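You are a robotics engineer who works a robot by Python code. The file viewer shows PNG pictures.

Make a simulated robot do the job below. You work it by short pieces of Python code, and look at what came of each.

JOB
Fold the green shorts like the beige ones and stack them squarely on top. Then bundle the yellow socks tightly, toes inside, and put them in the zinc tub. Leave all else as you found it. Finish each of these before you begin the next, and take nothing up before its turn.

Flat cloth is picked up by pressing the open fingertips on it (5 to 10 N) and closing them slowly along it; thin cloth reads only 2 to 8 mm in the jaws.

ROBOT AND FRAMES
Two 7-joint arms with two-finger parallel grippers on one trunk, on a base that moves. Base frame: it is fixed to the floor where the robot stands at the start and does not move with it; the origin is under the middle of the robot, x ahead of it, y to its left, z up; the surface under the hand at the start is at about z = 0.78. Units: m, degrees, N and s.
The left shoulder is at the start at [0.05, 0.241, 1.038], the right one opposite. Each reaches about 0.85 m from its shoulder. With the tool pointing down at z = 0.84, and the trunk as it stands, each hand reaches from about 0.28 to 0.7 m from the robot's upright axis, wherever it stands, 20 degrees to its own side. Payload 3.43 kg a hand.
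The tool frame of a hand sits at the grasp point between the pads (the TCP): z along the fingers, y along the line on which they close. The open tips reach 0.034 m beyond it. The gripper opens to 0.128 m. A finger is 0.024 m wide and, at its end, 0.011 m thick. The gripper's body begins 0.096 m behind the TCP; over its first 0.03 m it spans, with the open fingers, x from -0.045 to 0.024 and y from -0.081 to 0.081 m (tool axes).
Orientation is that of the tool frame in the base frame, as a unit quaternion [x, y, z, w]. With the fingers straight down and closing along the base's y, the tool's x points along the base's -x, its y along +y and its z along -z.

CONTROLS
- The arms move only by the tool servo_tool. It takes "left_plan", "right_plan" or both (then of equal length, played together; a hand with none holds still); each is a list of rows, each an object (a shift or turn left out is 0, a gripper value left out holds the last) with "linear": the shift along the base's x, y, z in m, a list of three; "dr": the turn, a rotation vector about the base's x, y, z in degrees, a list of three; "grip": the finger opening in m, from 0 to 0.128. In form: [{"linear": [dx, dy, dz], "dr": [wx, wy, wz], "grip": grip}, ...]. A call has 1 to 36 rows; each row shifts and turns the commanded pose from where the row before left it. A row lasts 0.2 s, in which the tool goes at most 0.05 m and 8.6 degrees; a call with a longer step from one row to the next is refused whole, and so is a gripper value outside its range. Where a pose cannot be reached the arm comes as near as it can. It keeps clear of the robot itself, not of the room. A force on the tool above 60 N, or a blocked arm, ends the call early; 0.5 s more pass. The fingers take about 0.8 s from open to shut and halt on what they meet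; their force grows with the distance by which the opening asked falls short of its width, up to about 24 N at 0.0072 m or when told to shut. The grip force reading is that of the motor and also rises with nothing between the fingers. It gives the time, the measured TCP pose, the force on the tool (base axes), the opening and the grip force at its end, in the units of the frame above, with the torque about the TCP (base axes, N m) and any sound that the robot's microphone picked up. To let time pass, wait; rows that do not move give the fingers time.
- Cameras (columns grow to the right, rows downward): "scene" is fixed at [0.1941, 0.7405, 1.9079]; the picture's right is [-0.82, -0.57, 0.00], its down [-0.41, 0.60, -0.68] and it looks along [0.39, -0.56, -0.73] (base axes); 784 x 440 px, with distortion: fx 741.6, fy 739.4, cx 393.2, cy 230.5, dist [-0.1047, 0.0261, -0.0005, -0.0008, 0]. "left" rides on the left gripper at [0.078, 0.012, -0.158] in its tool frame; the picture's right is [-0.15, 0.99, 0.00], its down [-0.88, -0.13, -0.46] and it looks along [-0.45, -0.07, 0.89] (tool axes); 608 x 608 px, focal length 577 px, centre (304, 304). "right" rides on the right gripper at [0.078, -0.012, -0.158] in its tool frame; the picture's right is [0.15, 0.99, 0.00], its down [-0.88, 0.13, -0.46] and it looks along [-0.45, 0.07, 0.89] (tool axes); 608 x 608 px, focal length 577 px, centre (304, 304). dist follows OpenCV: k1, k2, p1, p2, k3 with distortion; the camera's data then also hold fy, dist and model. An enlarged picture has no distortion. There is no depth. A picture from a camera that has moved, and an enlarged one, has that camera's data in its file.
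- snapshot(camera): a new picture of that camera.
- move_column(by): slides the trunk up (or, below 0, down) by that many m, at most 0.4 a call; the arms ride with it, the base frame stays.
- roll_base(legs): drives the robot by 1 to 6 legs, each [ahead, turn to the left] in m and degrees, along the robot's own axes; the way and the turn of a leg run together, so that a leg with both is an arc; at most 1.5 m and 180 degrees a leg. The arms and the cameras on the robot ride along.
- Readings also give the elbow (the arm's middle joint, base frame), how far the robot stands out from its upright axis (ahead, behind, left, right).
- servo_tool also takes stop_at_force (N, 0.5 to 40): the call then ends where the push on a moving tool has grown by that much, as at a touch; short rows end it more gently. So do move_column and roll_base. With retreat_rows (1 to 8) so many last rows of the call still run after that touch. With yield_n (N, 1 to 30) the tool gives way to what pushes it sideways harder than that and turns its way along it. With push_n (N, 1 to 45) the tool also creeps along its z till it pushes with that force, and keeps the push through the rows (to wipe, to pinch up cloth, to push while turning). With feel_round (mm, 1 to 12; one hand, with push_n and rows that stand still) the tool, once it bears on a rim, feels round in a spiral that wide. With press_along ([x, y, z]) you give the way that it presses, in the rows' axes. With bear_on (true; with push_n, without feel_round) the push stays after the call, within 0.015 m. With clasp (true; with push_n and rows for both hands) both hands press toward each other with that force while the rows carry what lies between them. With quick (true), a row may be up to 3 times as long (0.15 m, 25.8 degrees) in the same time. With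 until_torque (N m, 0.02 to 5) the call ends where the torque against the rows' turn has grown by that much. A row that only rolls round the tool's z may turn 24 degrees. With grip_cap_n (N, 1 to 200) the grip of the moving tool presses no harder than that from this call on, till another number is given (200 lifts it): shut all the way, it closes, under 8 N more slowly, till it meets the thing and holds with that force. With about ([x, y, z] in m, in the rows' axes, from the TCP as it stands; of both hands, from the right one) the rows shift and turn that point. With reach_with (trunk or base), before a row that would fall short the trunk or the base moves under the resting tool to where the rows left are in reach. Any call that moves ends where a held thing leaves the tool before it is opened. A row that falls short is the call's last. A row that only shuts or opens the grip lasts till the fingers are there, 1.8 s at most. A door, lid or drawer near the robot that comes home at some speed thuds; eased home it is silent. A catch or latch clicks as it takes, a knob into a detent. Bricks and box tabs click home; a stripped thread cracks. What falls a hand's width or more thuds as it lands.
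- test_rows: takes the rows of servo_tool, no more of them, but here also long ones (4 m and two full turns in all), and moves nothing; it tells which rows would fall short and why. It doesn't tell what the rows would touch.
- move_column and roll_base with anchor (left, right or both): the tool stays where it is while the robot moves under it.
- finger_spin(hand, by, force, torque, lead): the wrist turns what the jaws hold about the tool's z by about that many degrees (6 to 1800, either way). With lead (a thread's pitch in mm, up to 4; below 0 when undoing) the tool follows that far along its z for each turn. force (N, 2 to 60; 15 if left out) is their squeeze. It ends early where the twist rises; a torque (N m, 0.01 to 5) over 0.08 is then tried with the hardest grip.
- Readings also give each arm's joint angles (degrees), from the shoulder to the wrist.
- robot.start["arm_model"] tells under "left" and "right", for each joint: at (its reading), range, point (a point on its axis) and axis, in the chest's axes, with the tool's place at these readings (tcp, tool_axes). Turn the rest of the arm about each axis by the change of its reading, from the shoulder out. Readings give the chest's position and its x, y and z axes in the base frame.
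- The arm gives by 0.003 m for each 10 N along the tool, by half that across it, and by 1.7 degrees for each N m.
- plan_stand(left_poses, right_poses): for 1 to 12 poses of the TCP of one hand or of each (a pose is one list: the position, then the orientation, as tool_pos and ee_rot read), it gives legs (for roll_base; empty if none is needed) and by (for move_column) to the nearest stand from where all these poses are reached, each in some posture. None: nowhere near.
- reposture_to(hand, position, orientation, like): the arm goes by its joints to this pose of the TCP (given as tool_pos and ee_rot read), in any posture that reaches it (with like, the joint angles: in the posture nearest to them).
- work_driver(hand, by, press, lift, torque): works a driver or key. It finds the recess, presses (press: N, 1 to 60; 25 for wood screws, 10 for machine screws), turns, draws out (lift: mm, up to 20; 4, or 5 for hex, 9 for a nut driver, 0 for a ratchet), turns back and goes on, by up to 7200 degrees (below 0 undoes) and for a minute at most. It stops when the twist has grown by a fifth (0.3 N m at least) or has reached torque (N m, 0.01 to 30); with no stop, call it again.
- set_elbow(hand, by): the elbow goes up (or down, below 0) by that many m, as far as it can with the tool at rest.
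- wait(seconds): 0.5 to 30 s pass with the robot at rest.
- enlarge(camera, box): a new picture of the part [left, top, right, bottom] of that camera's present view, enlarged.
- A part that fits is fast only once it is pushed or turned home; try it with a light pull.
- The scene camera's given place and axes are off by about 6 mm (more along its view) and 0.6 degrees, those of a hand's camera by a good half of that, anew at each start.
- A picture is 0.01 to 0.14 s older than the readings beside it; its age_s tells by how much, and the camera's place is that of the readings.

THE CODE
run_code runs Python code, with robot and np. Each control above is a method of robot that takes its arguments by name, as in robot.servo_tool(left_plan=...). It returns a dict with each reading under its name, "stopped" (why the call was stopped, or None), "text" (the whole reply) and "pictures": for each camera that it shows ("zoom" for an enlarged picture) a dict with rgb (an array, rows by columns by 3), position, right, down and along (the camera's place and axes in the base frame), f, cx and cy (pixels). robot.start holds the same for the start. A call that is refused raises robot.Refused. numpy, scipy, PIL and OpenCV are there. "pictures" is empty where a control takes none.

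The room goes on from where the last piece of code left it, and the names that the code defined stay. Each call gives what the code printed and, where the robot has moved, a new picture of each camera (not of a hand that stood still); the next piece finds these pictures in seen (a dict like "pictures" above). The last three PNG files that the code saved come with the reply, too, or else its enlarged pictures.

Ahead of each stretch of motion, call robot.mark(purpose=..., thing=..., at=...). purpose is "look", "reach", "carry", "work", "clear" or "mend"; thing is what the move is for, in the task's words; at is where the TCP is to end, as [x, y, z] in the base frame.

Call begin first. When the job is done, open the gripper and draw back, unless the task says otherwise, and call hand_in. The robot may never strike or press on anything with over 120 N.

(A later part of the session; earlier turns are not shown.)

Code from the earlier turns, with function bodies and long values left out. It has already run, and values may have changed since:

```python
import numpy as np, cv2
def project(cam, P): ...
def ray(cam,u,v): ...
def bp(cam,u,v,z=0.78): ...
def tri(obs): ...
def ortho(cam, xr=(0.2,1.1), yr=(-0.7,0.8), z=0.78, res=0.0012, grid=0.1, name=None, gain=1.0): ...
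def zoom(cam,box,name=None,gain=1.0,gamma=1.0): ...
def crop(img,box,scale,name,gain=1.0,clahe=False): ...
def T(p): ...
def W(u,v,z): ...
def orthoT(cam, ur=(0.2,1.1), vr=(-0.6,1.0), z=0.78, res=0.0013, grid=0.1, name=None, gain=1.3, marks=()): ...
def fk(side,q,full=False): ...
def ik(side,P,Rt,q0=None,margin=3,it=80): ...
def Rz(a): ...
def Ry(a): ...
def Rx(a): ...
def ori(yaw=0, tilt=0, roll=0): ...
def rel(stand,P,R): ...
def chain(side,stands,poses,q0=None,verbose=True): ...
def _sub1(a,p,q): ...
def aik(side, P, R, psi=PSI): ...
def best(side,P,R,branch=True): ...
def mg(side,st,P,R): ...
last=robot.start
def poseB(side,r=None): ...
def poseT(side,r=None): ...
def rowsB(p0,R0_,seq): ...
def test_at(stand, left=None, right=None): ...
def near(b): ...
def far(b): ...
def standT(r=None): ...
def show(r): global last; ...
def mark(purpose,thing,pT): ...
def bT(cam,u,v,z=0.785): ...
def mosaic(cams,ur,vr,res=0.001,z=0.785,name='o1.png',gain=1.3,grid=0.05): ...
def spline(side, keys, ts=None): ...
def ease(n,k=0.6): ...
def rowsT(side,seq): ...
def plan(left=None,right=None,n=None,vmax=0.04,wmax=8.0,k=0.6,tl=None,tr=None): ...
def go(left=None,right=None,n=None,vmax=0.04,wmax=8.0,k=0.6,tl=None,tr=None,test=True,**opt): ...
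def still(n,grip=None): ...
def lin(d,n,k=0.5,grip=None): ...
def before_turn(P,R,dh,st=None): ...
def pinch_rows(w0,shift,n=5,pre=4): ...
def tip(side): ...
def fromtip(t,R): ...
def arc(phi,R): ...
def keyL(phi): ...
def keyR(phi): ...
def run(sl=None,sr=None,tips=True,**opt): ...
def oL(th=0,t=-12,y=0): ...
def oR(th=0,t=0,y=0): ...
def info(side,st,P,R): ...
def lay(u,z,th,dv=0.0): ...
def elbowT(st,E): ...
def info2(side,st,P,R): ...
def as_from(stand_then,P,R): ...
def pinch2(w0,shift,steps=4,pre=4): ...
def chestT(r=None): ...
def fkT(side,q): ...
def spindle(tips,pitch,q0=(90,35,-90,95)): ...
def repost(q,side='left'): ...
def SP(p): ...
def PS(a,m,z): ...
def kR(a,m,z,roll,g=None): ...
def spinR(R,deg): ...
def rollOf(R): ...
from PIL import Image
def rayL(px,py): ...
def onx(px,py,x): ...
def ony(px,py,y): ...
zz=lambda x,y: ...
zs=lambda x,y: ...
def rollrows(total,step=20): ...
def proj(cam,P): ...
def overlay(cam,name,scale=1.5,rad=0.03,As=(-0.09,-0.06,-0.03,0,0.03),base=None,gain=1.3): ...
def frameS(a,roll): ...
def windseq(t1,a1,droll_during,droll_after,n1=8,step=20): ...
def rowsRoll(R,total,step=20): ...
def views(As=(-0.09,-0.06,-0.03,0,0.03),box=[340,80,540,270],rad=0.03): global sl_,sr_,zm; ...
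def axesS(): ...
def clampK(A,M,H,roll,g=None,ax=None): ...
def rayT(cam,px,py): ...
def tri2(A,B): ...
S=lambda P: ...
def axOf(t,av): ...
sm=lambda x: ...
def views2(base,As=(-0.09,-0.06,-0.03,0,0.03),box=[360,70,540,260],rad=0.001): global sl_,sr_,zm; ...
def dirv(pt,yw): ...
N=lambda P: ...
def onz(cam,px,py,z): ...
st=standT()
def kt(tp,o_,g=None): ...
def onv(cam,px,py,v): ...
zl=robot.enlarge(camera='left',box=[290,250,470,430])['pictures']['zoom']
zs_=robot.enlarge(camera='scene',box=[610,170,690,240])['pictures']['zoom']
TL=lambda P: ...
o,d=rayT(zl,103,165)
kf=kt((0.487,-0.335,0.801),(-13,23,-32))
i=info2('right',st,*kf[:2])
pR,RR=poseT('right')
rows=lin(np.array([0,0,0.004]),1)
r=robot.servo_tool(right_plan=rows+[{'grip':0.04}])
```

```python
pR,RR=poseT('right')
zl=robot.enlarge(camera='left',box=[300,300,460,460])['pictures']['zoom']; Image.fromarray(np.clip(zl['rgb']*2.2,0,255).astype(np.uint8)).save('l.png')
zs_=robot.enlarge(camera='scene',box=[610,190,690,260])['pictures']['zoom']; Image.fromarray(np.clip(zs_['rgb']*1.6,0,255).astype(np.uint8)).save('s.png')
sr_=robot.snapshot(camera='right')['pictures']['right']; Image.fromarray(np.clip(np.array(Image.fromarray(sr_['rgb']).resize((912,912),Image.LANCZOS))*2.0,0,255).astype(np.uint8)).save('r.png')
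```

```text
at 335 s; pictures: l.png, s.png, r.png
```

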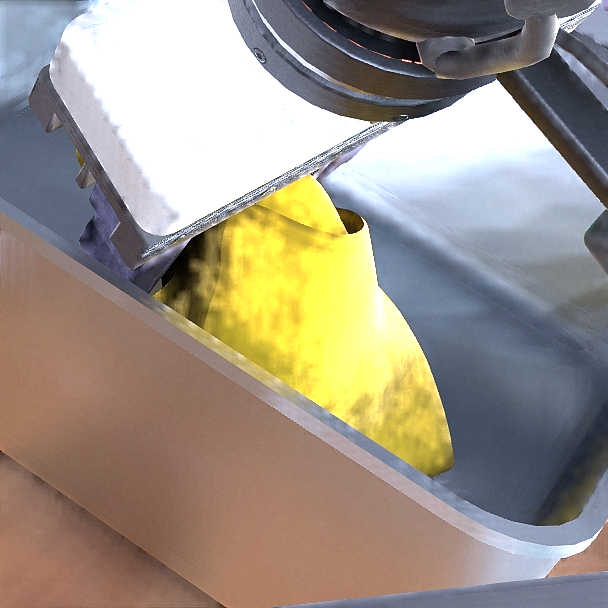

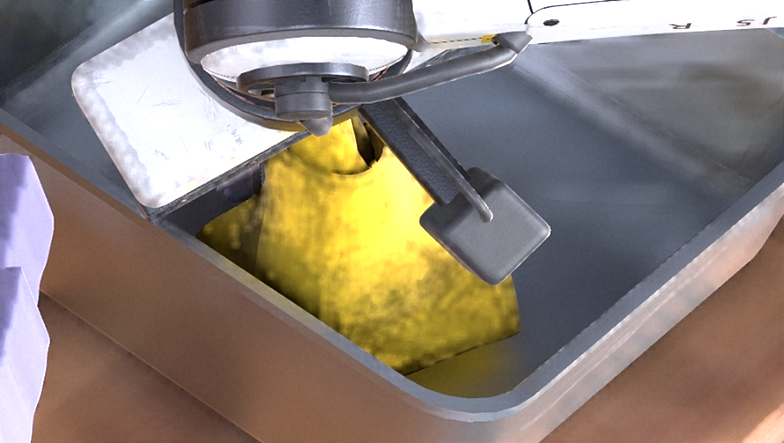

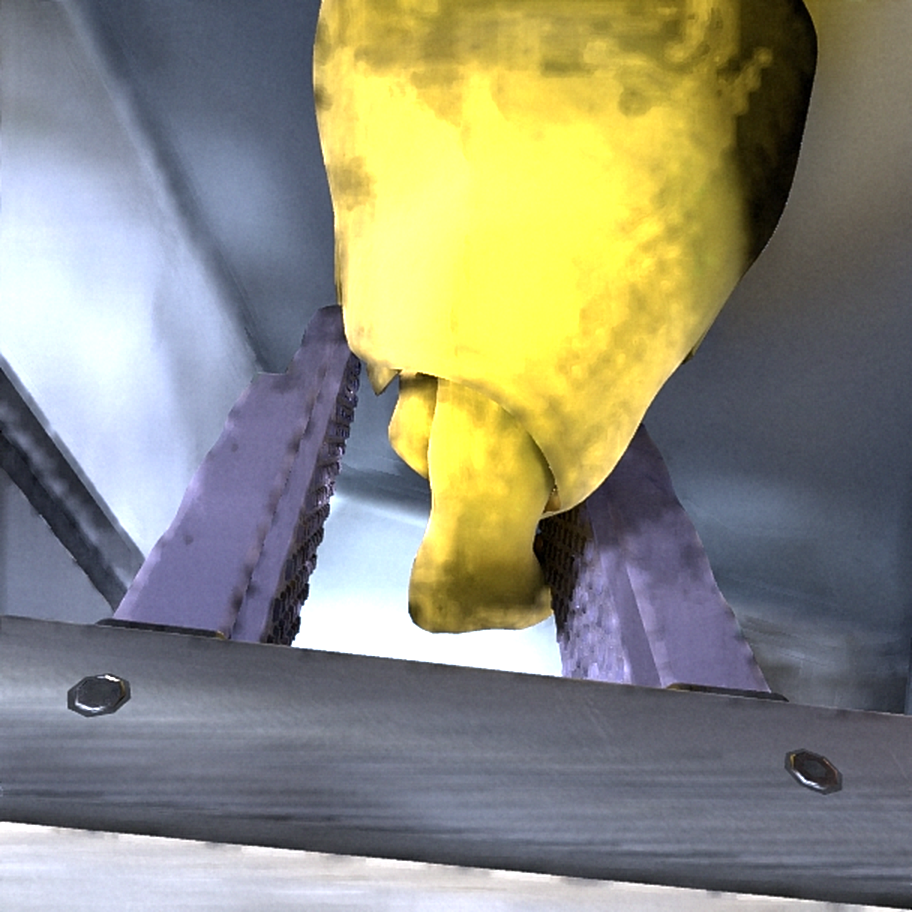

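```python
pR,RR=poseT('right'); tp=pR+0.034*RR[:,2]; print(tp,-RR[:,0])
keys=[kt((tp[0]+0.042,tp[1]+0.004,tp[2]+0.006),(-13,23,-32)),kt((0.538,-0.325,0.85),(-10,20,-25))]
print([info2('right',st,*k[:2]) for k in keys])
mark('clear','yellow socks',keys[-1][0])
kwp=plan(right=keys,vmax=0.012,wmax=3); rp=kwp['right_plan']
for x in rp: x.pop('grip',None)
print(robot.test_rows(right_plan=rp)['text'],len(rp))
r=robot.servo_tool(right_plan=rp); show(r)
zoom('scene',[590,150,720,265],'s.png',gain=1.3)
zoom('left',[270,250,490,470],'l.png',gain=2.0)
```

```text
[ 0.487 -0.335  0.805] [ 0.898 -0.208  0.388]
[(29, array([ 100.,   15., -116.,   53., -107.,   85., -127.]), array([ 0.21, -0.31,  1.09]), np.float64(-0.318)), (31, array([ 105.,   18., -116.,   52.,  -97.,   83., -138.]), array([ 0.2 , -0.32,  1.12]), np.float64(-0.329))]
every row is in reach 10
t 337.0 stopped None stand [-0.097  0.053 -6.1  ]
left p [0.419 0.064 1.059] yaw/tilt/roll [-154.5  -62.    85.4] F [1.8, 0.6, 3.4] w 0.0898 gf 0.0 q [114.1, 60.3, -112.6, 122.7, -36.9, -7.3, -15.6]
right p [ 0.53  -0.309  0.878] yaw/tilt/roll [ -9.9  20.2 -25.7] F [-0.1, 0.2, 0.1] w 0.0396 gf 0.1 q [102.1, 22.5, -107.1, 59.0, -106.2, 87.4, -135.1]
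at 337 s; pictures: scene, right, s.png, l.png
```

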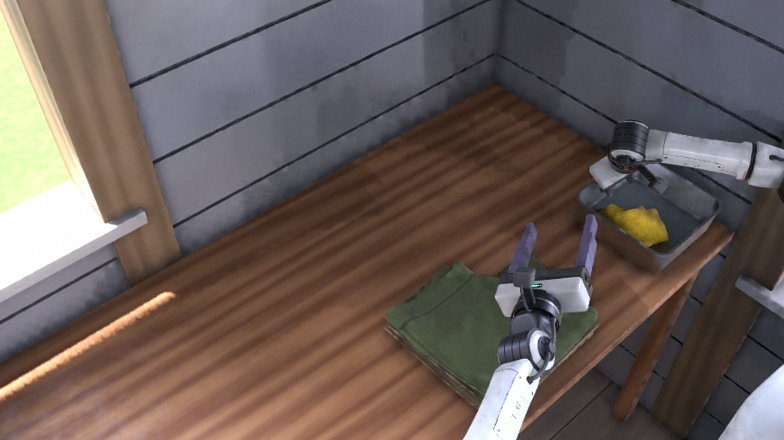

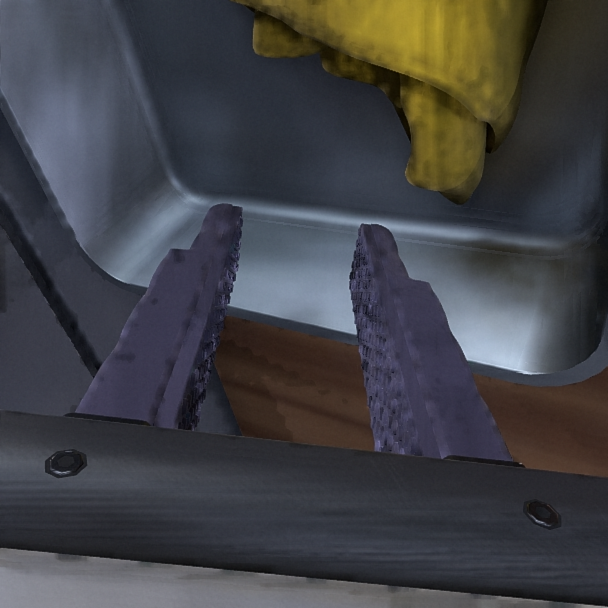

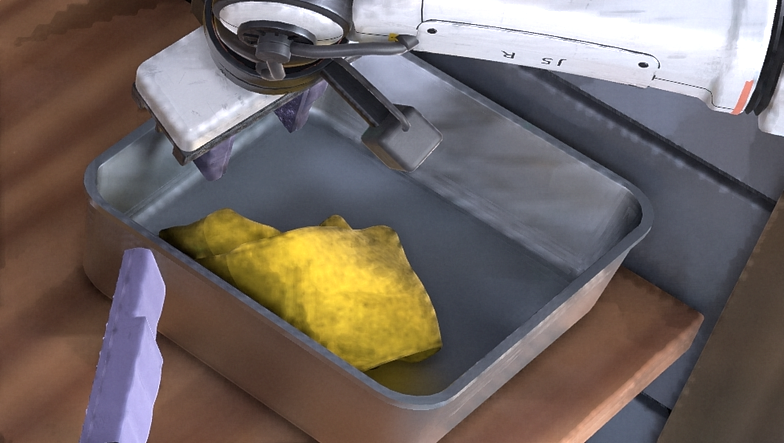

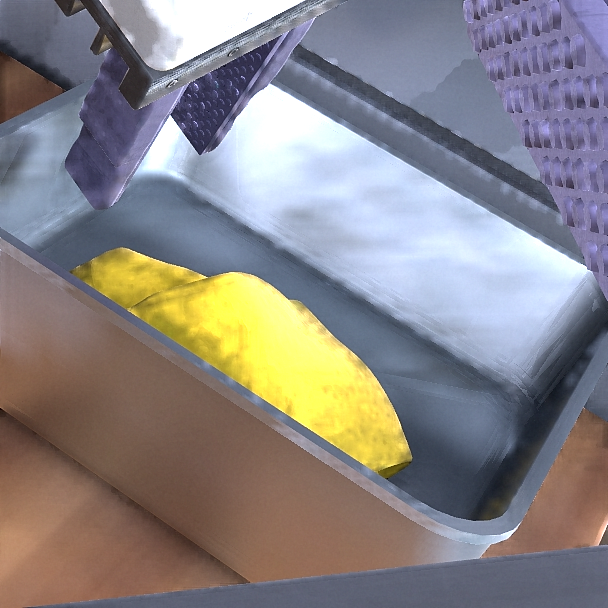

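```python
print(standT(),tip('right'),tip('left'))
zl=robot.enlarge(camera='left',box=[280,310,440,440])['pictures']['zoom']; Image.fromarray(np.clip(zl['rgb']*2.0,0,255).astype(np.uint8)).save('l.png')
zs_=robot.enlarge(camera='scene',box=[595,190,680,260])['pictures']['zoom']; Image.fromarray(np.clip(zs_['rgb']*1.6,0,255).astype(np.uint8)).save('s.png')
zr=robot.enlarge(camera='right',box=[220,0,580,260])['pictures']['zoom']; Image.fromarray(np.clip(zr['rgb']*2.0,0,255).astype(np.uint8)).save('r.png')
```

```text
[-0.097  0.053 -6.1  ] [ 0.538 -0.324  0.851] [0.435 0.036 1.058]
at 337 s; pictures: l.png, s.png, r.png
```

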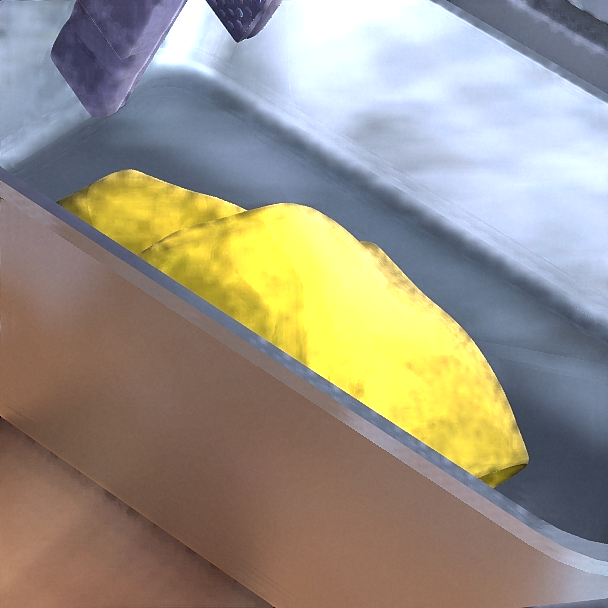

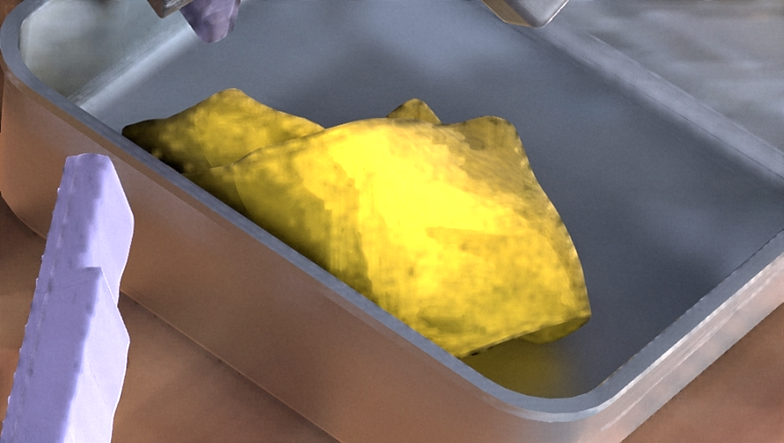

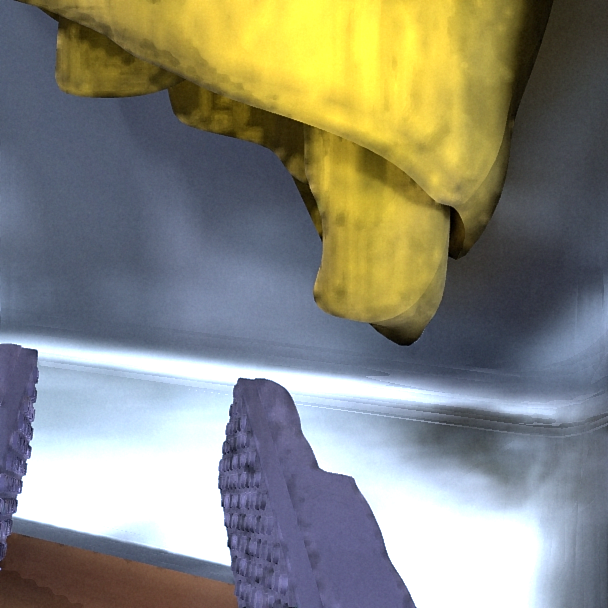

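```python
PT={}
for n_,A_,B_ in (('far tip low',(zr,412,343),(zs_,124,130)),('protr. upper',(zr,322,308),(zs_,232,90)),('protr. upper L',(zr,322,308),(zl,130,170)),('heel nub',(zr,60,92),(zs_,415,100)),('near right',(zs_,590,315),(zl,528,462)),('near left',(zs_,470,355),(zl,480,478)),('s2 tip',(zr,452,205),(zs_,215,170)),('s2 tip L',(zr,452,205),(zl,140,255)),('top',(zs_,370,120),(zl,290,204)),('right corner',(zs_,497,118),(zl,372,243)),('s2 low tip',(zr,460,258),(zs_,190,178))):
    P,e=tri2(A_,B_); PT[n_]=P; print(n_,np.round(P,3),round(e,4))
for p_ in ((497,118),(525,170),(575,255),(590,315),(545,342)): print(p_,[np.round(onz(zs_,*p_,z_),3) for z_ in (0.79,0.805)])
for p_ in ((550,5),(515,110),(505,195),(460,258),(175,115),(275,150)): print('r',p_,[np.round(onz(zr,*p_,z_),3) for z_ in (0.79,0.805)])
```

```text
far tip low [ 0.549 -0.284  0.789] 0.001
protr. upper [ 0.52  -0.292  0.825] 0.0012
protr. upper L [ 0.519 -0.291  0.83 ] 0.0032
heel nub [ 0.49  -0.368  0.792] 0.0012
near right [ 0.389 -0.316  0.804] 0.0006
near left [ 0.393 -0.239  0.841] 0.0033
s2 tip [ 0.506 -0.271  0.81 ] 0.0021
s2 tip L [ 0.5   -0.268  0.823] 0.0034
top [ 0.475 -0.297  0.844] 0.0049
right corner [ 0.462 -0.365  0.809] 0.0036
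s2 low tip [ 0.516 -0.27   0.804] 0.0053
(497, 118) [array([ 0.468, -0.383,  0.79 ]), array([ 0.462, -0.368,  0.805])]
(525, 170) [array([ 0.447, -0.369,  0.79 ]), array([ 0.441, -0.354,  0.805])]
(575, 255) [array([ 0.413, -0.349,  0.79 ]), array([ 0.408, -0.334,  0.805])]
(590, 315) [array([ 0.394, -0.33 ,  0.79 ]), array([ 0.389, -0.315,  0.805])]
(545, 342) [array([ 0.397, -0.309,  0.79 ]), array([ 0.392, -0.294,  0.805])]
r (550, 5) [array([ 0.475, -0.26 ,  0.79 ]), array([ 0.471, -0.258,  0.805])]
r (515, 110) [array([ 0.494, -0.264,  0.79 ]), array([ 0.488, -0.262,  0.805])]
r (505, 195) [array([ 0.511, -0.265,  0.79 ]), array([ 0.504, -0.262,  0.805])]
r (460, 258) [array([ 0.526, -0.273,  0.79 ]), array([ 0.518, -0.27 ,  0.805])]
r (175, 115) [array([ 0.496, -0.339,  0.79 ]), array([ 0.49 , -0.331,  0.805])]
r (275, 150) [array([ 0.503, -0.315,  0.79 ]), array([ 0.497, -0.308,  0.805])]
at 337 s; pictures: none, as the robot has not moved
```

```python
print('front rim inner',[np.round(onz(zs_,*p_,0.845),3) for p_ in ((600,385),(700,305),(780,232))])
print('left rim inner',[np.round(onz(zs_,*p_,0.845),3) for p_ in ((60,92),(260,232),(480,378))])
tub0=robot.enlarge(camera='scene',box=[560,140,740,285])['pictures']['zoom']
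for tp,o_ in (((0.378,-0.312,0.797),(-8,-18,-12)),((0.378,-0.312,0.797),(-8,-15,-18)),((0.378,-0.312,0.865),(-8,-15,-18)),((0.378,-0.312,0.797),(-5,-20,-20)),((0.47,-0.298,0.797),(-5,0,-15)),((0.47,-0.298,0.797),(-5,5,-12)),((0.45,-0.298,0.93),(-10,8,-15))):
    k=kt(tp,o_); print(tp,o_,info2('right',st,*k[:2]),'low tip',round(min((k[0]+k[1]@np.array((x_,y_,0.034)))[2] for x_ in (-0.012,0.012) for y_ in (-0.027,0.027)),3),'body',np.round(k[0]+k[1]@np.array((-0.045,0.081,-0.096)),3))
```

```text
front rim inner [array([ 0.356, -0.254,  0.845]), array([ 0.355, -0.305,  0.845]), array([ 0.356, -0.352,  0.845])]
left rim inner [array([ 0.546, -0.229,  0.845]), array([ 0.464, -0.227,  0.845]), array([ 0.382, -0.228,  0.845])]
(0.378, -0.312, 0.797) (-8, -18, -12) (14, array([ 105.,   25., -123.,   54.,  -66.,   99., -158.]), array([ 0.18, -0.35,  1.11]), np.float64(-0.368)) low tip 0.788 body [ 0.469 -0.217  0.888]
(0.378, -0.312, 0.797) (-8, -15, -18) (18, array([ 109.,   23., -128.,   60.,  -67.,   95., -153.]), array([ 0.19, -0.34,  1.13]), np.float64(-0.368)) low tip 0.786 body [ 0.463 -0.206  0.881]
(0.378, -0.312, 0.865) (-8, -15, -18) (13, array([ 117.,   21., -133.,   58.,  -61.,  100., -157.]), array([ 0.17, -0.33,  1.17]), np.float64(-0.363)) low tip 0.854 body [ 0.463 -0.206  0.949]
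(0.378, -0.312, 0.797) (-5, -20, -20) (13, array([ 105.,   19., -127.,   54.,  -69.,  100., -159.]), array([ 0.2 , -0.32,  1.12]), np.float64(-0.347)) low tip 0.784 body [ 0.463 -0.198  0.87 ]
(0.47, -0.298, 0.797) (-5, 0, -15) (18, array([  99.,   22., -106.,   52.,  -89.,   92., -153.]), array([ 0.2 , -0.34,  1.08]), np.float64(-0.344)) low tip 0.79 body [ 0.525 -0.19   0.902]
(0.47, -0.298, 0.797) (-5, 5, -12) (23, array([ 101.,   28., -107.,   61.,  -89.,   86., -149.]), array([ 0.18, -0.37,  1.09]), np.float64(-0.371)) low tip 0.79 body [ 0.514 -0.195  0.911]
(0.45, -0.298, 0.93) (-10, 8, -15) (23, array([ 123.,   24., -122.,   63.,  -73.,   91., -145.]), array([ 0.15, -0.34,  1.19]), np.float64(-0.367)) low tip 0.921 body [ 0.499 -0.193  1.04 ]
at 337 s; pictures: 463_zoom.png
```

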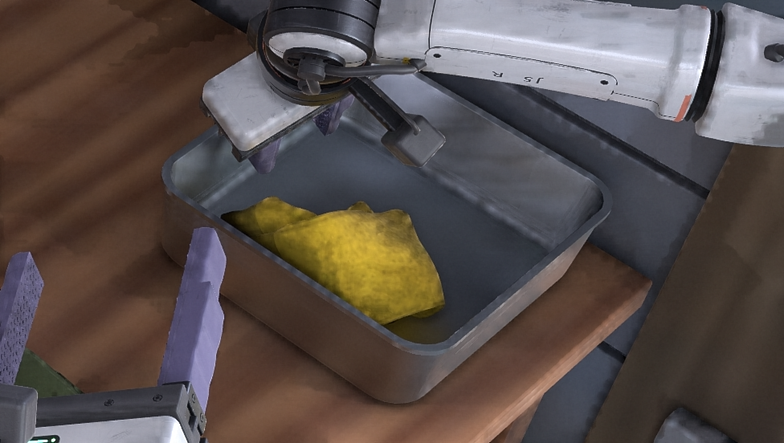

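```python
keys=[kt((0.46,-0.318,0.878),(-11,3,-20),0.03),kt((0.388,-0.314,0.862),(-12,-13,-16),0.028),kt((0.379,-0.314,0.80),(-12,-15,-14),0.028)]
f=spline('right',keys,None)
inf=[info2('right',st,*f(x)[:2]) for x in np.linspace(0,1,11)]; print([i if i=='out' else (i[0],float(i[3])) for i in inf])
print([np.round(f(x)[0]+0.034*f(x)[1][:,2],3) for x in np.linspace(0.5,1,7)])
if all(i!='out' and i[3]>-0.378 for i in inf):
    mark('reach','yellow socks',keys[-1][0])
    r=go(right=keys,vmax=0.025,wmax=6); print(T(np.array(last['right_elbow'])),tip('right'))
    zoom('scene',[590,170,720,280],'s.png',gain=1.4)
    sr_=robot.snapshot(camera='right')['pictures']['right']; Image.fromarray(np.clip(sr_['rgb']*1.8,0,255).astype(np.uint8)).save('r.png')
```

```text
[(31, -0.328), (28, -0.333), (25, -0.337), (24, -0.341), (21, -0.346), (19, -0.353), (18, -0.361), (16, -0.365), (14, -0.366), (17, -0.371), (17, -0.374)]
[array([ 0.437, -0.317,  0.876]), array([ 0.418, -0.316,  0.873]), array([ 0.4  , -0.315,  0.869]), array([ 0.389, -0.314,  0.863]), array([ 0.384, -0.314,  0.851]), array([ 0.381, -0.314,  0.828]), array([ 0.379, -0.314,  0.8  ])]
rows 12
t 340.4 stopped None stand [-0.097  0.053 -6.1  ]
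left p [0.419 0.064 1.059] yaw/tilt/roll [-154.5  -62.    85.4] F [1.8, 0.1, 3.4] w 0.0898 gf 0.0 q [114.1, 60.3, -112.6, 122.7, -36.8, -7.3, -15.6]
right p [ 0.389 -0.308  0.832] yaw/tilt/roll [-12.1 -15.1 -13.7] F [0.3, 1.2, 1.2] w 0.0298 gf 0.1 q [100.0, 32.4, -106.8, 63.9, -80.0, 103.8, -146.4]
[ 0.178 -0.367  1.082] [ 0.38  -0.314  0.802]
at 340 s; pictures: scene, right, s.png, r.png
```

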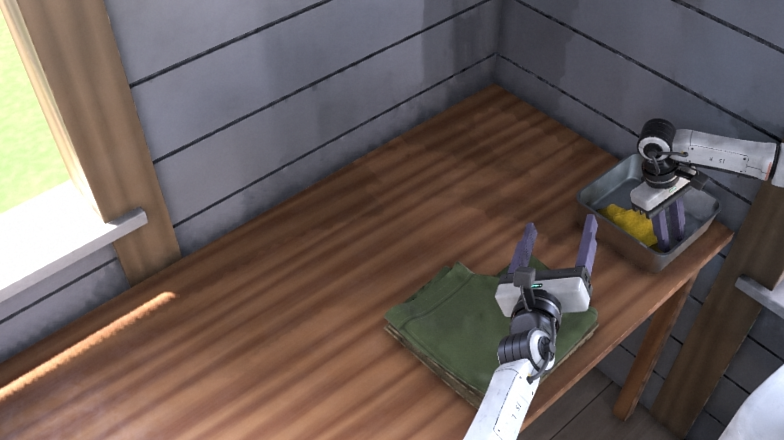

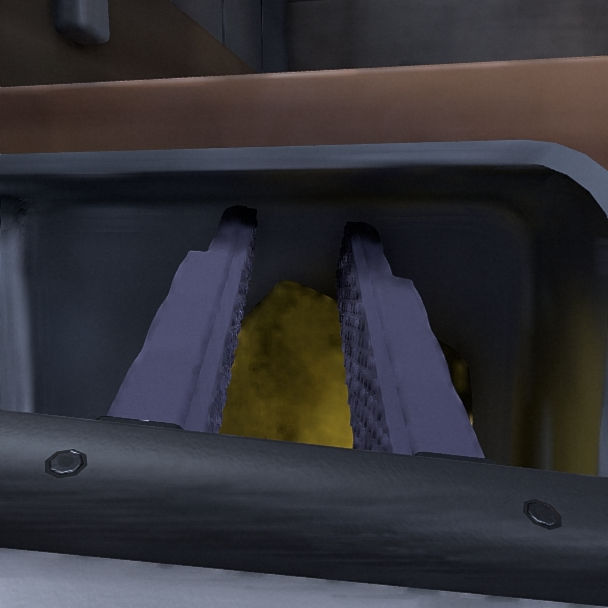

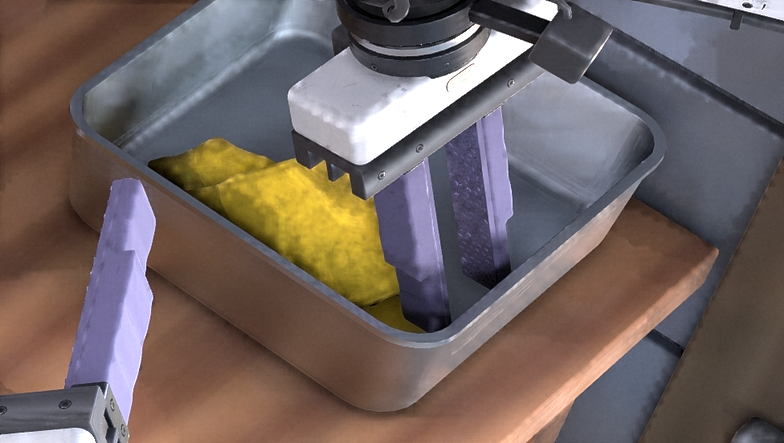

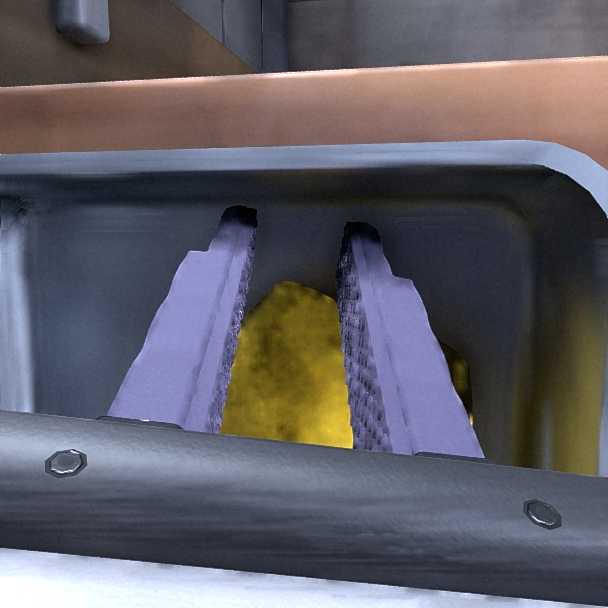

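```python
keys=[kt((0.40,-0.311,0.796),(-9,-13,-12),0.016),kt((0.468,-0.296,0.795),(-4,-8,-8),0.016)]
f=spline('right',keys,None)
inf=[info2('right',st,*f(x)[:2]) for x in np.linspace(0,1,7)]; print([i if i=='out' else (i[0],float(i[3])) for i in inf])
if all(i!='out' and i[3]>-0.378 for i in inf):
    mark('work','yellow socks',keys[-1][0])
    r=go(right=keys,vmax=0.009,wmax=3,stop_at_force=8); print(T(np.array(last['right_elbow'])),tip('right'))
    zoom('scene',[560,140,740,285],'s.png',gain=1.4)
    zoom('left',[220,250,480,470],'l.png',gain=2.0)
    sr_=robot.snapshot(camera='right')['pictures']['right']; Image.fromarray(np.clip(sr_['rgb']*1.8,0,255).astype(np.uint8)).save('r.png')
```

```text
[(17, -0.374), (17, -0.369), (16, -0.362), (14, -0.353), (11, -0.343), (8, -0.331), (9, -0.316)]
rows 13
t 344.5 stopped None stand [-0.097  0.053 -6.1  ]
left p [0.419 0.064 1.059] yaw/tilt/roll [-154.5  -62.    85.4] F [0.9, 0.5, 3.5] w 0.0898 gf 0.1 q [114.1, 60.3, -112.6, 122.7, -36.8, -7.3, -15.6]
right p [ 0.474 -0.292  0.829] yaw/tilt/roll [-3.8 -8.2 -7.8] F [-1.1, 0.3, -0.3] w 0.0144 gf 0.0 q [96.5, 20.0, -103.9, 39.6, -82.4, 97.4, -164.5]
[ 0.212 -0.308  1.07 ] [ 0.469 -0.296  0.797]
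at 344 s; pictures: scene, right, s.png, l.png, r.png
```

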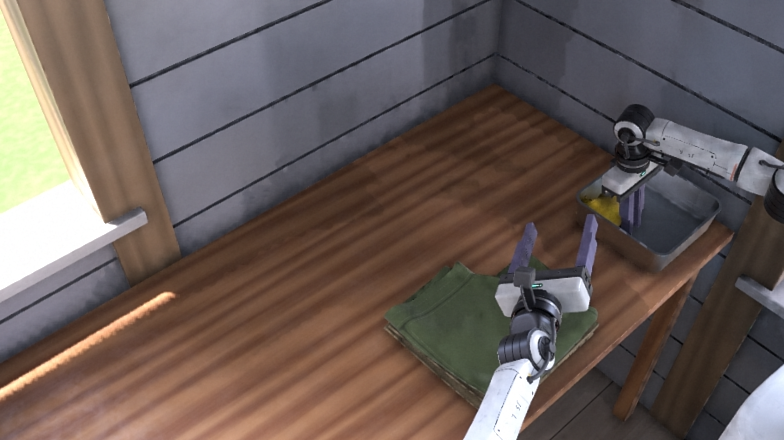

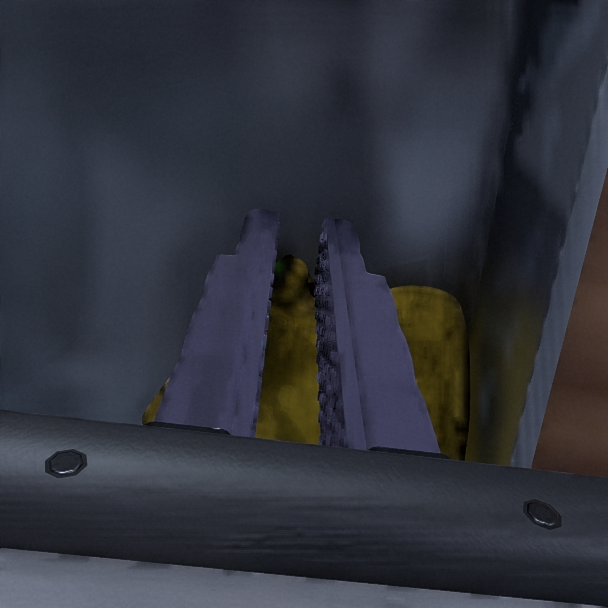

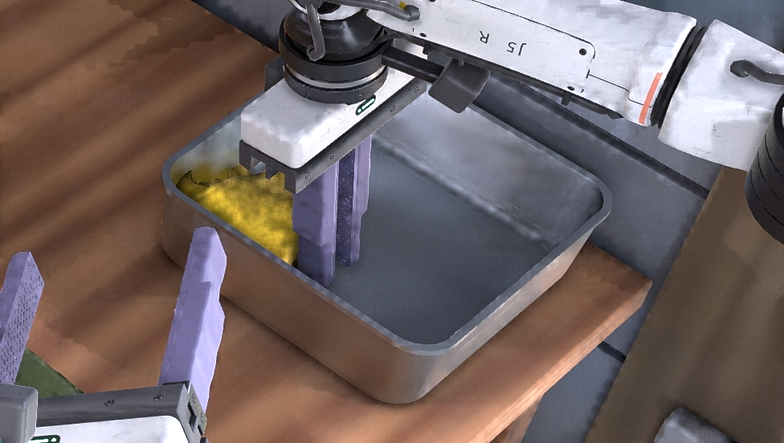

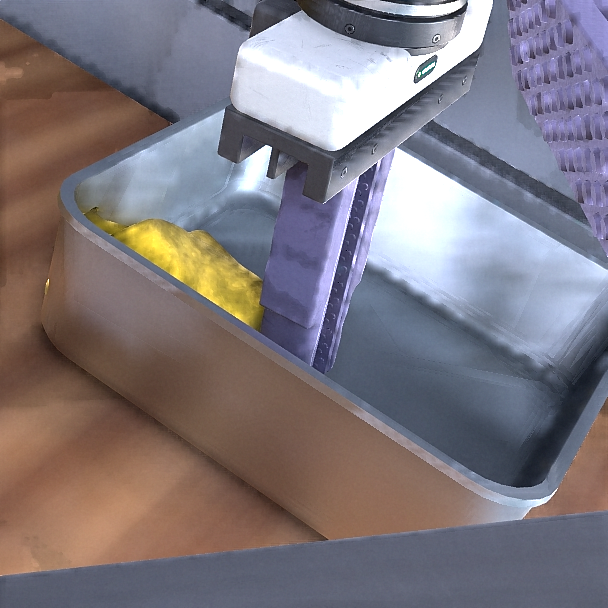

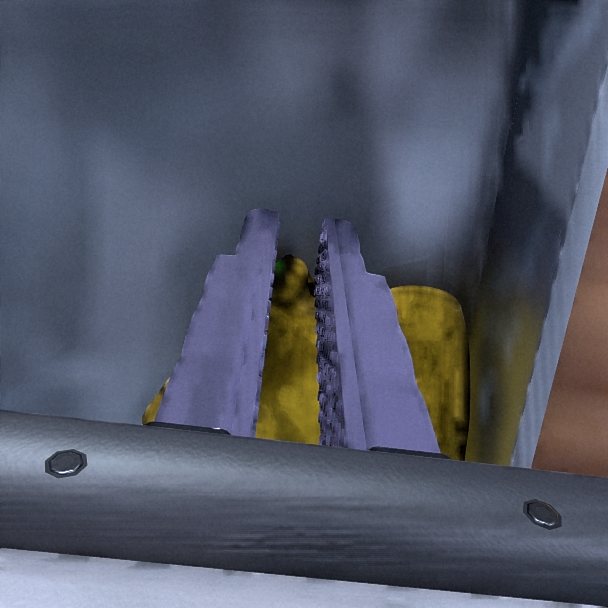

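```python
zl=robot.enlarge(camera='left',box=[225,315,335,425])['pictures']['zoom']; Image.fromarray(np.clip(zl['rgb']*2.2,0,255).astype(np.uint8)).save('l.png')
zs_=robot.enlarge(camera='scene',box=[570,175,640,240])['pictures']['zoom']; Image.fromarray(np.clip(zs_['rgb']*1.8,0,255).astype(np.uint8)).save('s.png')
o,d=rayT(robot.snapshot(camera='left')['pictures']['left'],240,372)
print([np.round(o+d*(v_-o[1])/d[1],3) for v_ in (-0.225,-0.235,-0.245,-0.255)])
```

```text
[array([ 0.559, -0.225,  0.792]), array([ 0.563, -0.235,  0.784]), array([ 0.568, -0.245,  0.776]), array([ 0.572, -0.255,  0.768])]
at 344 s; pictures: l.png, s.png
```

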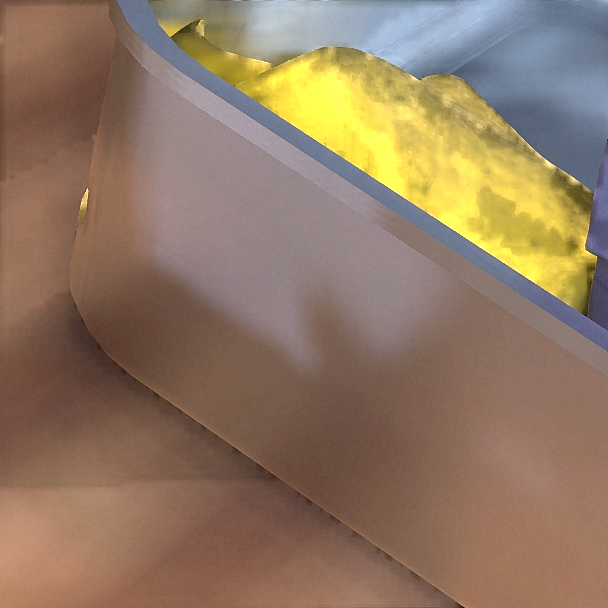

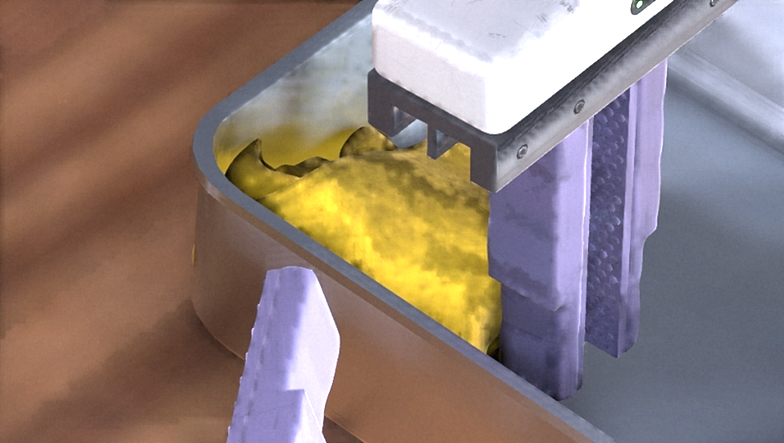

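```python
keys=[kt((0.452,-0.298,0.812),(-5,-6,-8),0.015),kt((0.462,-0.293,0.885),(-9,0,-8),0.02),kt((0.495,-0.275,0.955),(-14,6,-6),0.128)]
f=spline('right',keys,None)
inf=[info2('right',st,*f(x)[:2]) for x in np.linspace(0,1,9)]; print([i if i=='out' else (i[0],float(i[3])) for i in inf])
if all(i!='out' and i[3]>-0.378 for i in inf):
    mark('clear','yellow socks',keys[-1][0])
    r=go(right=keys,vmax=0.025,wmax=5); print(T(np.array(last['right_elbow'])),tip('right'))
    zs_=robot.enlarge(camera='scene',box=[570,165,660,245])['pictures']['zoom']; Image.fromarray(np.clip(zs_['rgb']*1.6,0,255).astype(np.uint8)).save('s.png')
    zl=robot.enlarge(camera='left',box=[225,295,365,435])['pictures']['zoom']; Image.fromarray(np.clip(zl['rgb']*2.0,0,255).astype(np.uint8)).save('l.png')
    zr=robot.enlarge(camera='right',box=[130,70,480,420])['pictures']['zoom']; Image.fromarray(np.clip(zr['rgb']*1.7,0,255).astype(np.uint8)).save('r.png')
```

```text
[(9, -0.314), (12, -0.347), (14, -0.352), (15, -0.353), (17, -0.352), (17, -0.349), (18, -0.342), (17, -0.33), (17, -0.314)]
rows 10
t 346.9 stopped None stand [-0.097  0.053 -6.1  ]
left p [0.419 0.064 1.059] yaw/tilt/roll [-154.3  -62.    85.6] F [1.1, -0.9, 3.6] w 0.0898 gf 0.1 q [114.1, 60.3, -112.6, 122.7, -36.9, -7.3, -15.6]
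right p [ 0.492 -0.27   0.988] yaw/tilt/roll [-14.3   6.2  -6.2] F [-0.1, 0.6, -0.6] w 0.1279 gf 0.0 q [112.3, 21.0, -100.9, 45.0, -82.0, 100.7, -149.2]
[ 0.191 -0.311  1.15 ] [ 0.495 -0.275  0.957]
at 347 s; pictures: scene, right, s.png, l.png, r.png
```

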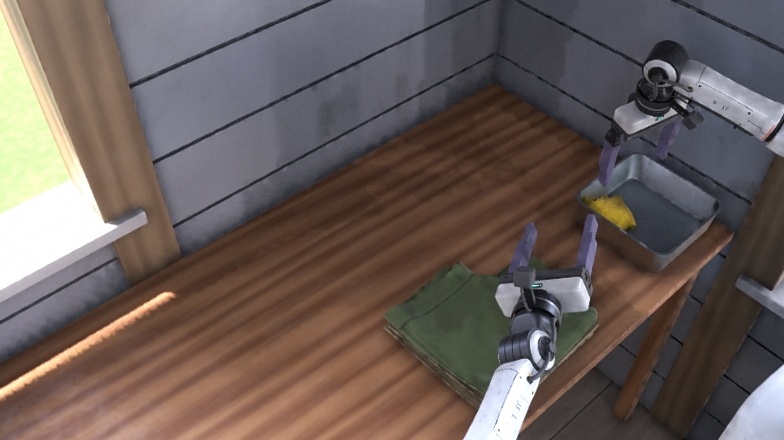

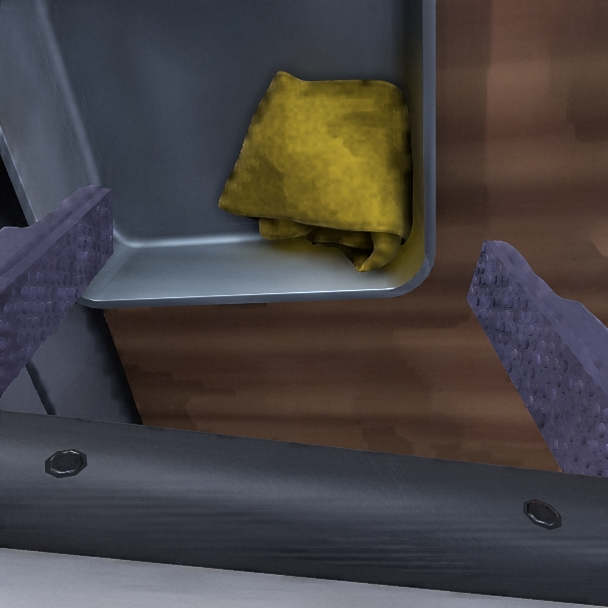

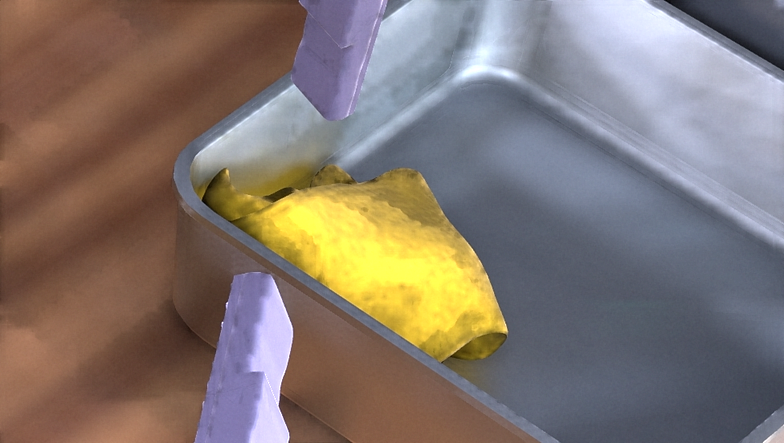

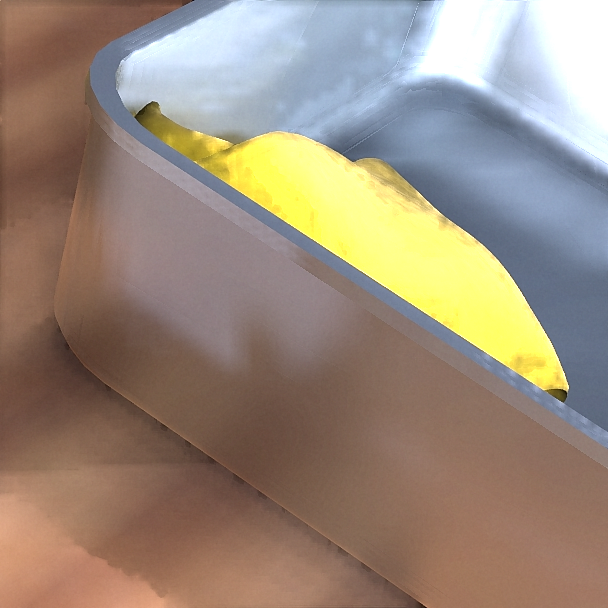

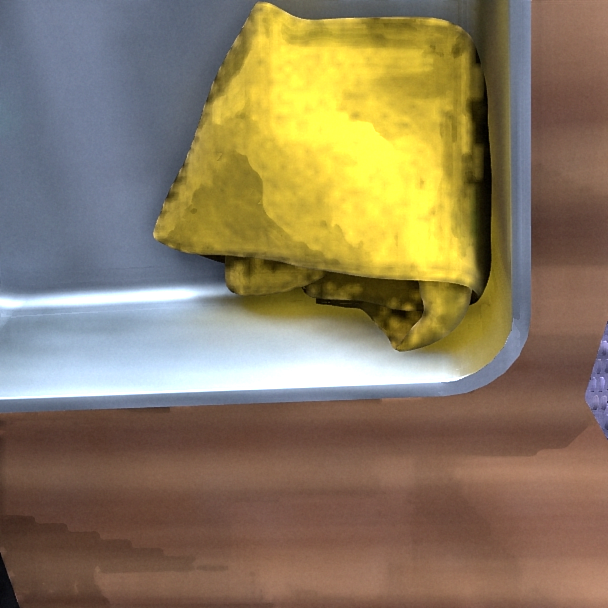

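```python
Pn={}
for n_,A_,B_ in (('near right',(zr,262,4),(zs_,506,334)),('far right',(zr,155,236),(zs_,410,170)),('heel nub',(zr,232,290),(zs_,330,168)),('cuff tip',(zr,400,350),(zs_,224,170)),('top',(zr,390,190),(zs_,330,205))):
    P,e=tri2(A_,B_); Pn[n_]=P; print(n_,np.round(P,3),round(e,4))
for n_,p_,z_ in (('near left',(465,28),0.812),('left',(490,150),0.808),('far left',(478,298),0.805),('far mid',(320,303),0.795)):
    Pn[n_]=onz(zr,*p_,z_); print(n_,np.round(Pn[n_],3))
A_=np.array(list(Pn.values())); print('extent',np.round(np.ptp(A_,axis=0),3),'largest distance',round(max(np.linalg.norm(p-q) for p in A_ for q in A_),3))
s0=robot.start['pictures']['scene']; s1=robot.snapshot(camera='scene')['pictures']['scene']
im=np.vstack([np.array(Image.fromarray(s['rgb'][130:430,360:760]).resize((800,600),Image.LANCZOS)) for s in (s0,s1)]); Image.fromarray(im).save('s.png')
```

```text
near right [ 0.46  -0.302  0.8  ] 0.0007
far right [ 0.542 -0.356  0.79 ] 0.0029
heel nub [ 0.563 -0.329  0.795] 0.0003
cuff tip [ 0.572 -0.264  0.83 ] 0.0011
top [ 0.516 -0.261  0.847] 0.0153
near left [ 0.471 -0.238  0.812]
left [ 0.511 -0.231  0.808]
far left [ 0.566 -0.236  0.805]
far mid [ 0.57  -0.295  0.795]
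extent [0.112 0.125 0.056] largest distance 0.14
at 347 s; pictures: s.png
```

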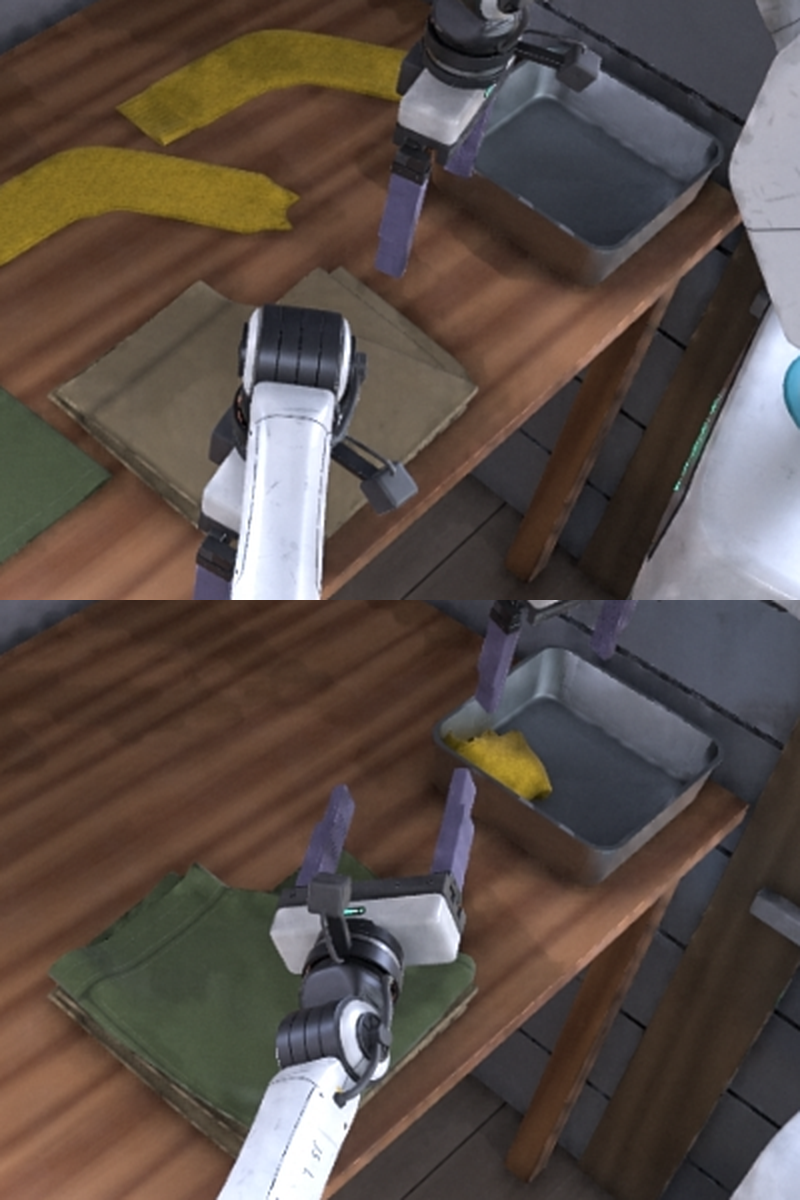

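```python
def lowtip(k,g=0.011): return round(min((k[0]+k[1]@np.array((x_,y_,0.034)))[2] for x_ in (-0.012,0.012) for y_ in (-g,g)),4)
keys=[kt((0.53,-0.36,0.885),(-10,9,-14),0.0),kt((0.538,-0.383,0.82),(-8,9,-14),0.0),kt((0.538,-0.378,0.7925),(-8,9,-12),0.0)]
kp=kt((0.538,-0.316,0.791),(-6,9,-3))
f=spline('right',keys,None)
inf=[info2('right',st,*f(x)[:2]) for x in np.linspace(0,1,9)]+[info2('right',st,*kp[:2])]; print([i if i=='out' else (i[0],float(i[3])) for i in inf],lowtip(keys[-1]),lowtip(kp))
for c in ((-0.045,-0.081,-0.096),(0.024,-0.081,-0.096),(0.024,-0.081,-0.126),(0,-0.018,-0.03)): print(np.round(keys[-1][0]+keys[-1][1]@np.array(c),3),np.round(keys[1][0]+keys[1][1]@np.array(c),3))
print([ (np.round(f(x)[0]+0.034*f(x)[1][:,2],3),round(f(x)[2],3)) for x in np.linspace(0,1,9)])
```

```text
[(18, -0.315), (14, -0.314), (11, -0.314), (8, -0.315), (7, -0.317), (7, -0.32), (8, -0.323), (9, -0.327), (9, -0.332), (11, -0.341)] 0.7884 0.7886
[ 0.552 -0.433  0.942] [ 0.553 -0.433  0.971]
[ 0.485 -0.423  0.931] [ 0.485 -0.423  0.96 ]
[ 0.481 -0.416  0.96 ] [ 0.482 -0.415  0.989]
[ 0.527 -0.381  0.858] [ 0.527 -0.384  0.886]
[(array([ 0.495, -0.275,  0.955]), 0.128), (array([ 0.505, -0.3  ,  0.942]), 0.098), (array([ 0.515, -0.322,  0.927]), 0.068), (array([ 0.523, -0.341,  0.91 ]), 0.039), (array([ 0.529, -0.356,  0.891]), 0.009), (array([ 0.533, -0.368,  0.87 ]), 0.0), (array([ 0.537, -0.379,  0.845]), 0.0), (array([ 0.538, -0.383,  0.819]), 0.0), (array([ 0.538, -0.378,  0.792]), 0.0)]
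at 347 s; pictures: none, as the robot has not moved
```

```python
keys=[kt((0.53,-0.355,0.885),(-10,11,-20),0.0),kt((0.538,-0.383,0.82),(-8,12,-22),0.0),kt((0.539,-0.379,0.794),(-8,12,-20),0.0)]
kp=kt((0.539,-0.315,0.792),(-6,12,-8))
f=spline('right',keys,None)
inf=[info2('right',st,*f(x)[:2]) for x in np.linspace(0,1,9)]+[info2('right',st,*kp[:2])]; print([i if i=='out' else (i[0],float(i[3])) for i in inf],lowtip(keys[-1]),lowtip(kp))
if all(i!='out' and i[3]>-0.375 for i in inf):
    rp=plan(right=keys,vmax=0.028,wmax=5)['right_plan']
    for x in rp: x.pop('grip',None)
    rp[0]['grip']=0.002
    t=robot.test_rows(right_plan=rp); print(t['text'],len(rp))
    if t['text'].startswith('every row'):
        mark('reach','yellow socks',keys[-1][0])
        r=robot.servo_tool(right_plan=rp); show(r); print(tip('right'))
        if r['stopped'] is None and r['right_width']<0.01:
            mark('work','yellow socks',kp[0])
            rp=plan(right=[kp],vmax=0.009,wmax=3)['right_plan']
            for x in rp: x.pop('grip',None)
            r=robot.servo_tool(right_plan=rp,stop_at_force=8); show(r); print(tip('right'))
        zoom('scene',[570,160,680,250],'s.png',gain=1.5)
        zoom('left',[225,295,365,435],'l.png',gain=2.0)
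```

```text
[(18, -0.315), (16, -0.313), (14, -0.312), (13, -0.313), (13, -0.316), (13, -0.322), (13, -0.327), (14, -0.331), (14, -0.334), (14, -0.347)] 0.7878 0.788
every row is in reach 10
t 349.5 stopped None stand [-0.097  0.054 -6.1  ]
left p [0.419 0.064 1.059] yaw/tilt/roll [-154.5  -62.    85.4] F [0.6, -0.3, 2.8] w 0.0898 gf 0.0 q [114.1, 60.3, -112.6, 122.7, -36.9, -7.3, -15.6]
right p [ 0.534 -0.367  0.825] yaw/tilt/roll [ -7.7  12.  -19.8] F [-0.2, 0.1, 1.1] w 0.0 gf 18.5 q [97.4, 23.8, -109.9, 44.5, -96.3, 80.0, -154.1]
[ 0.538 -0.378  0.795]
t 352.2 stopped None stand [-0.097  0.053 -6.1  ]
left p [0.419 0.064 1.059] yaw/tilt/roll [-154.5  -62.    85.4] F [0.6, -0.2, 2.9] w 0.0898 gf 0.1 q [114.1, 60.3, -112.6, 122.7, -36.9, -7.3, -15.6]
right p [ 0.533 -0.31   0.826] yaw/tilt/roll [-6.1 11.9 -8.3] F [1.5, 0.1, 0.8] w 0.0 gf 17.6 q [97.3, 26.4, -104.2, 50.5, -90.5, 78.3, -154.4]
[ 0.539 -0.315  0.795]
at 352 s; pictures: scene, right, s.png, l.png
```

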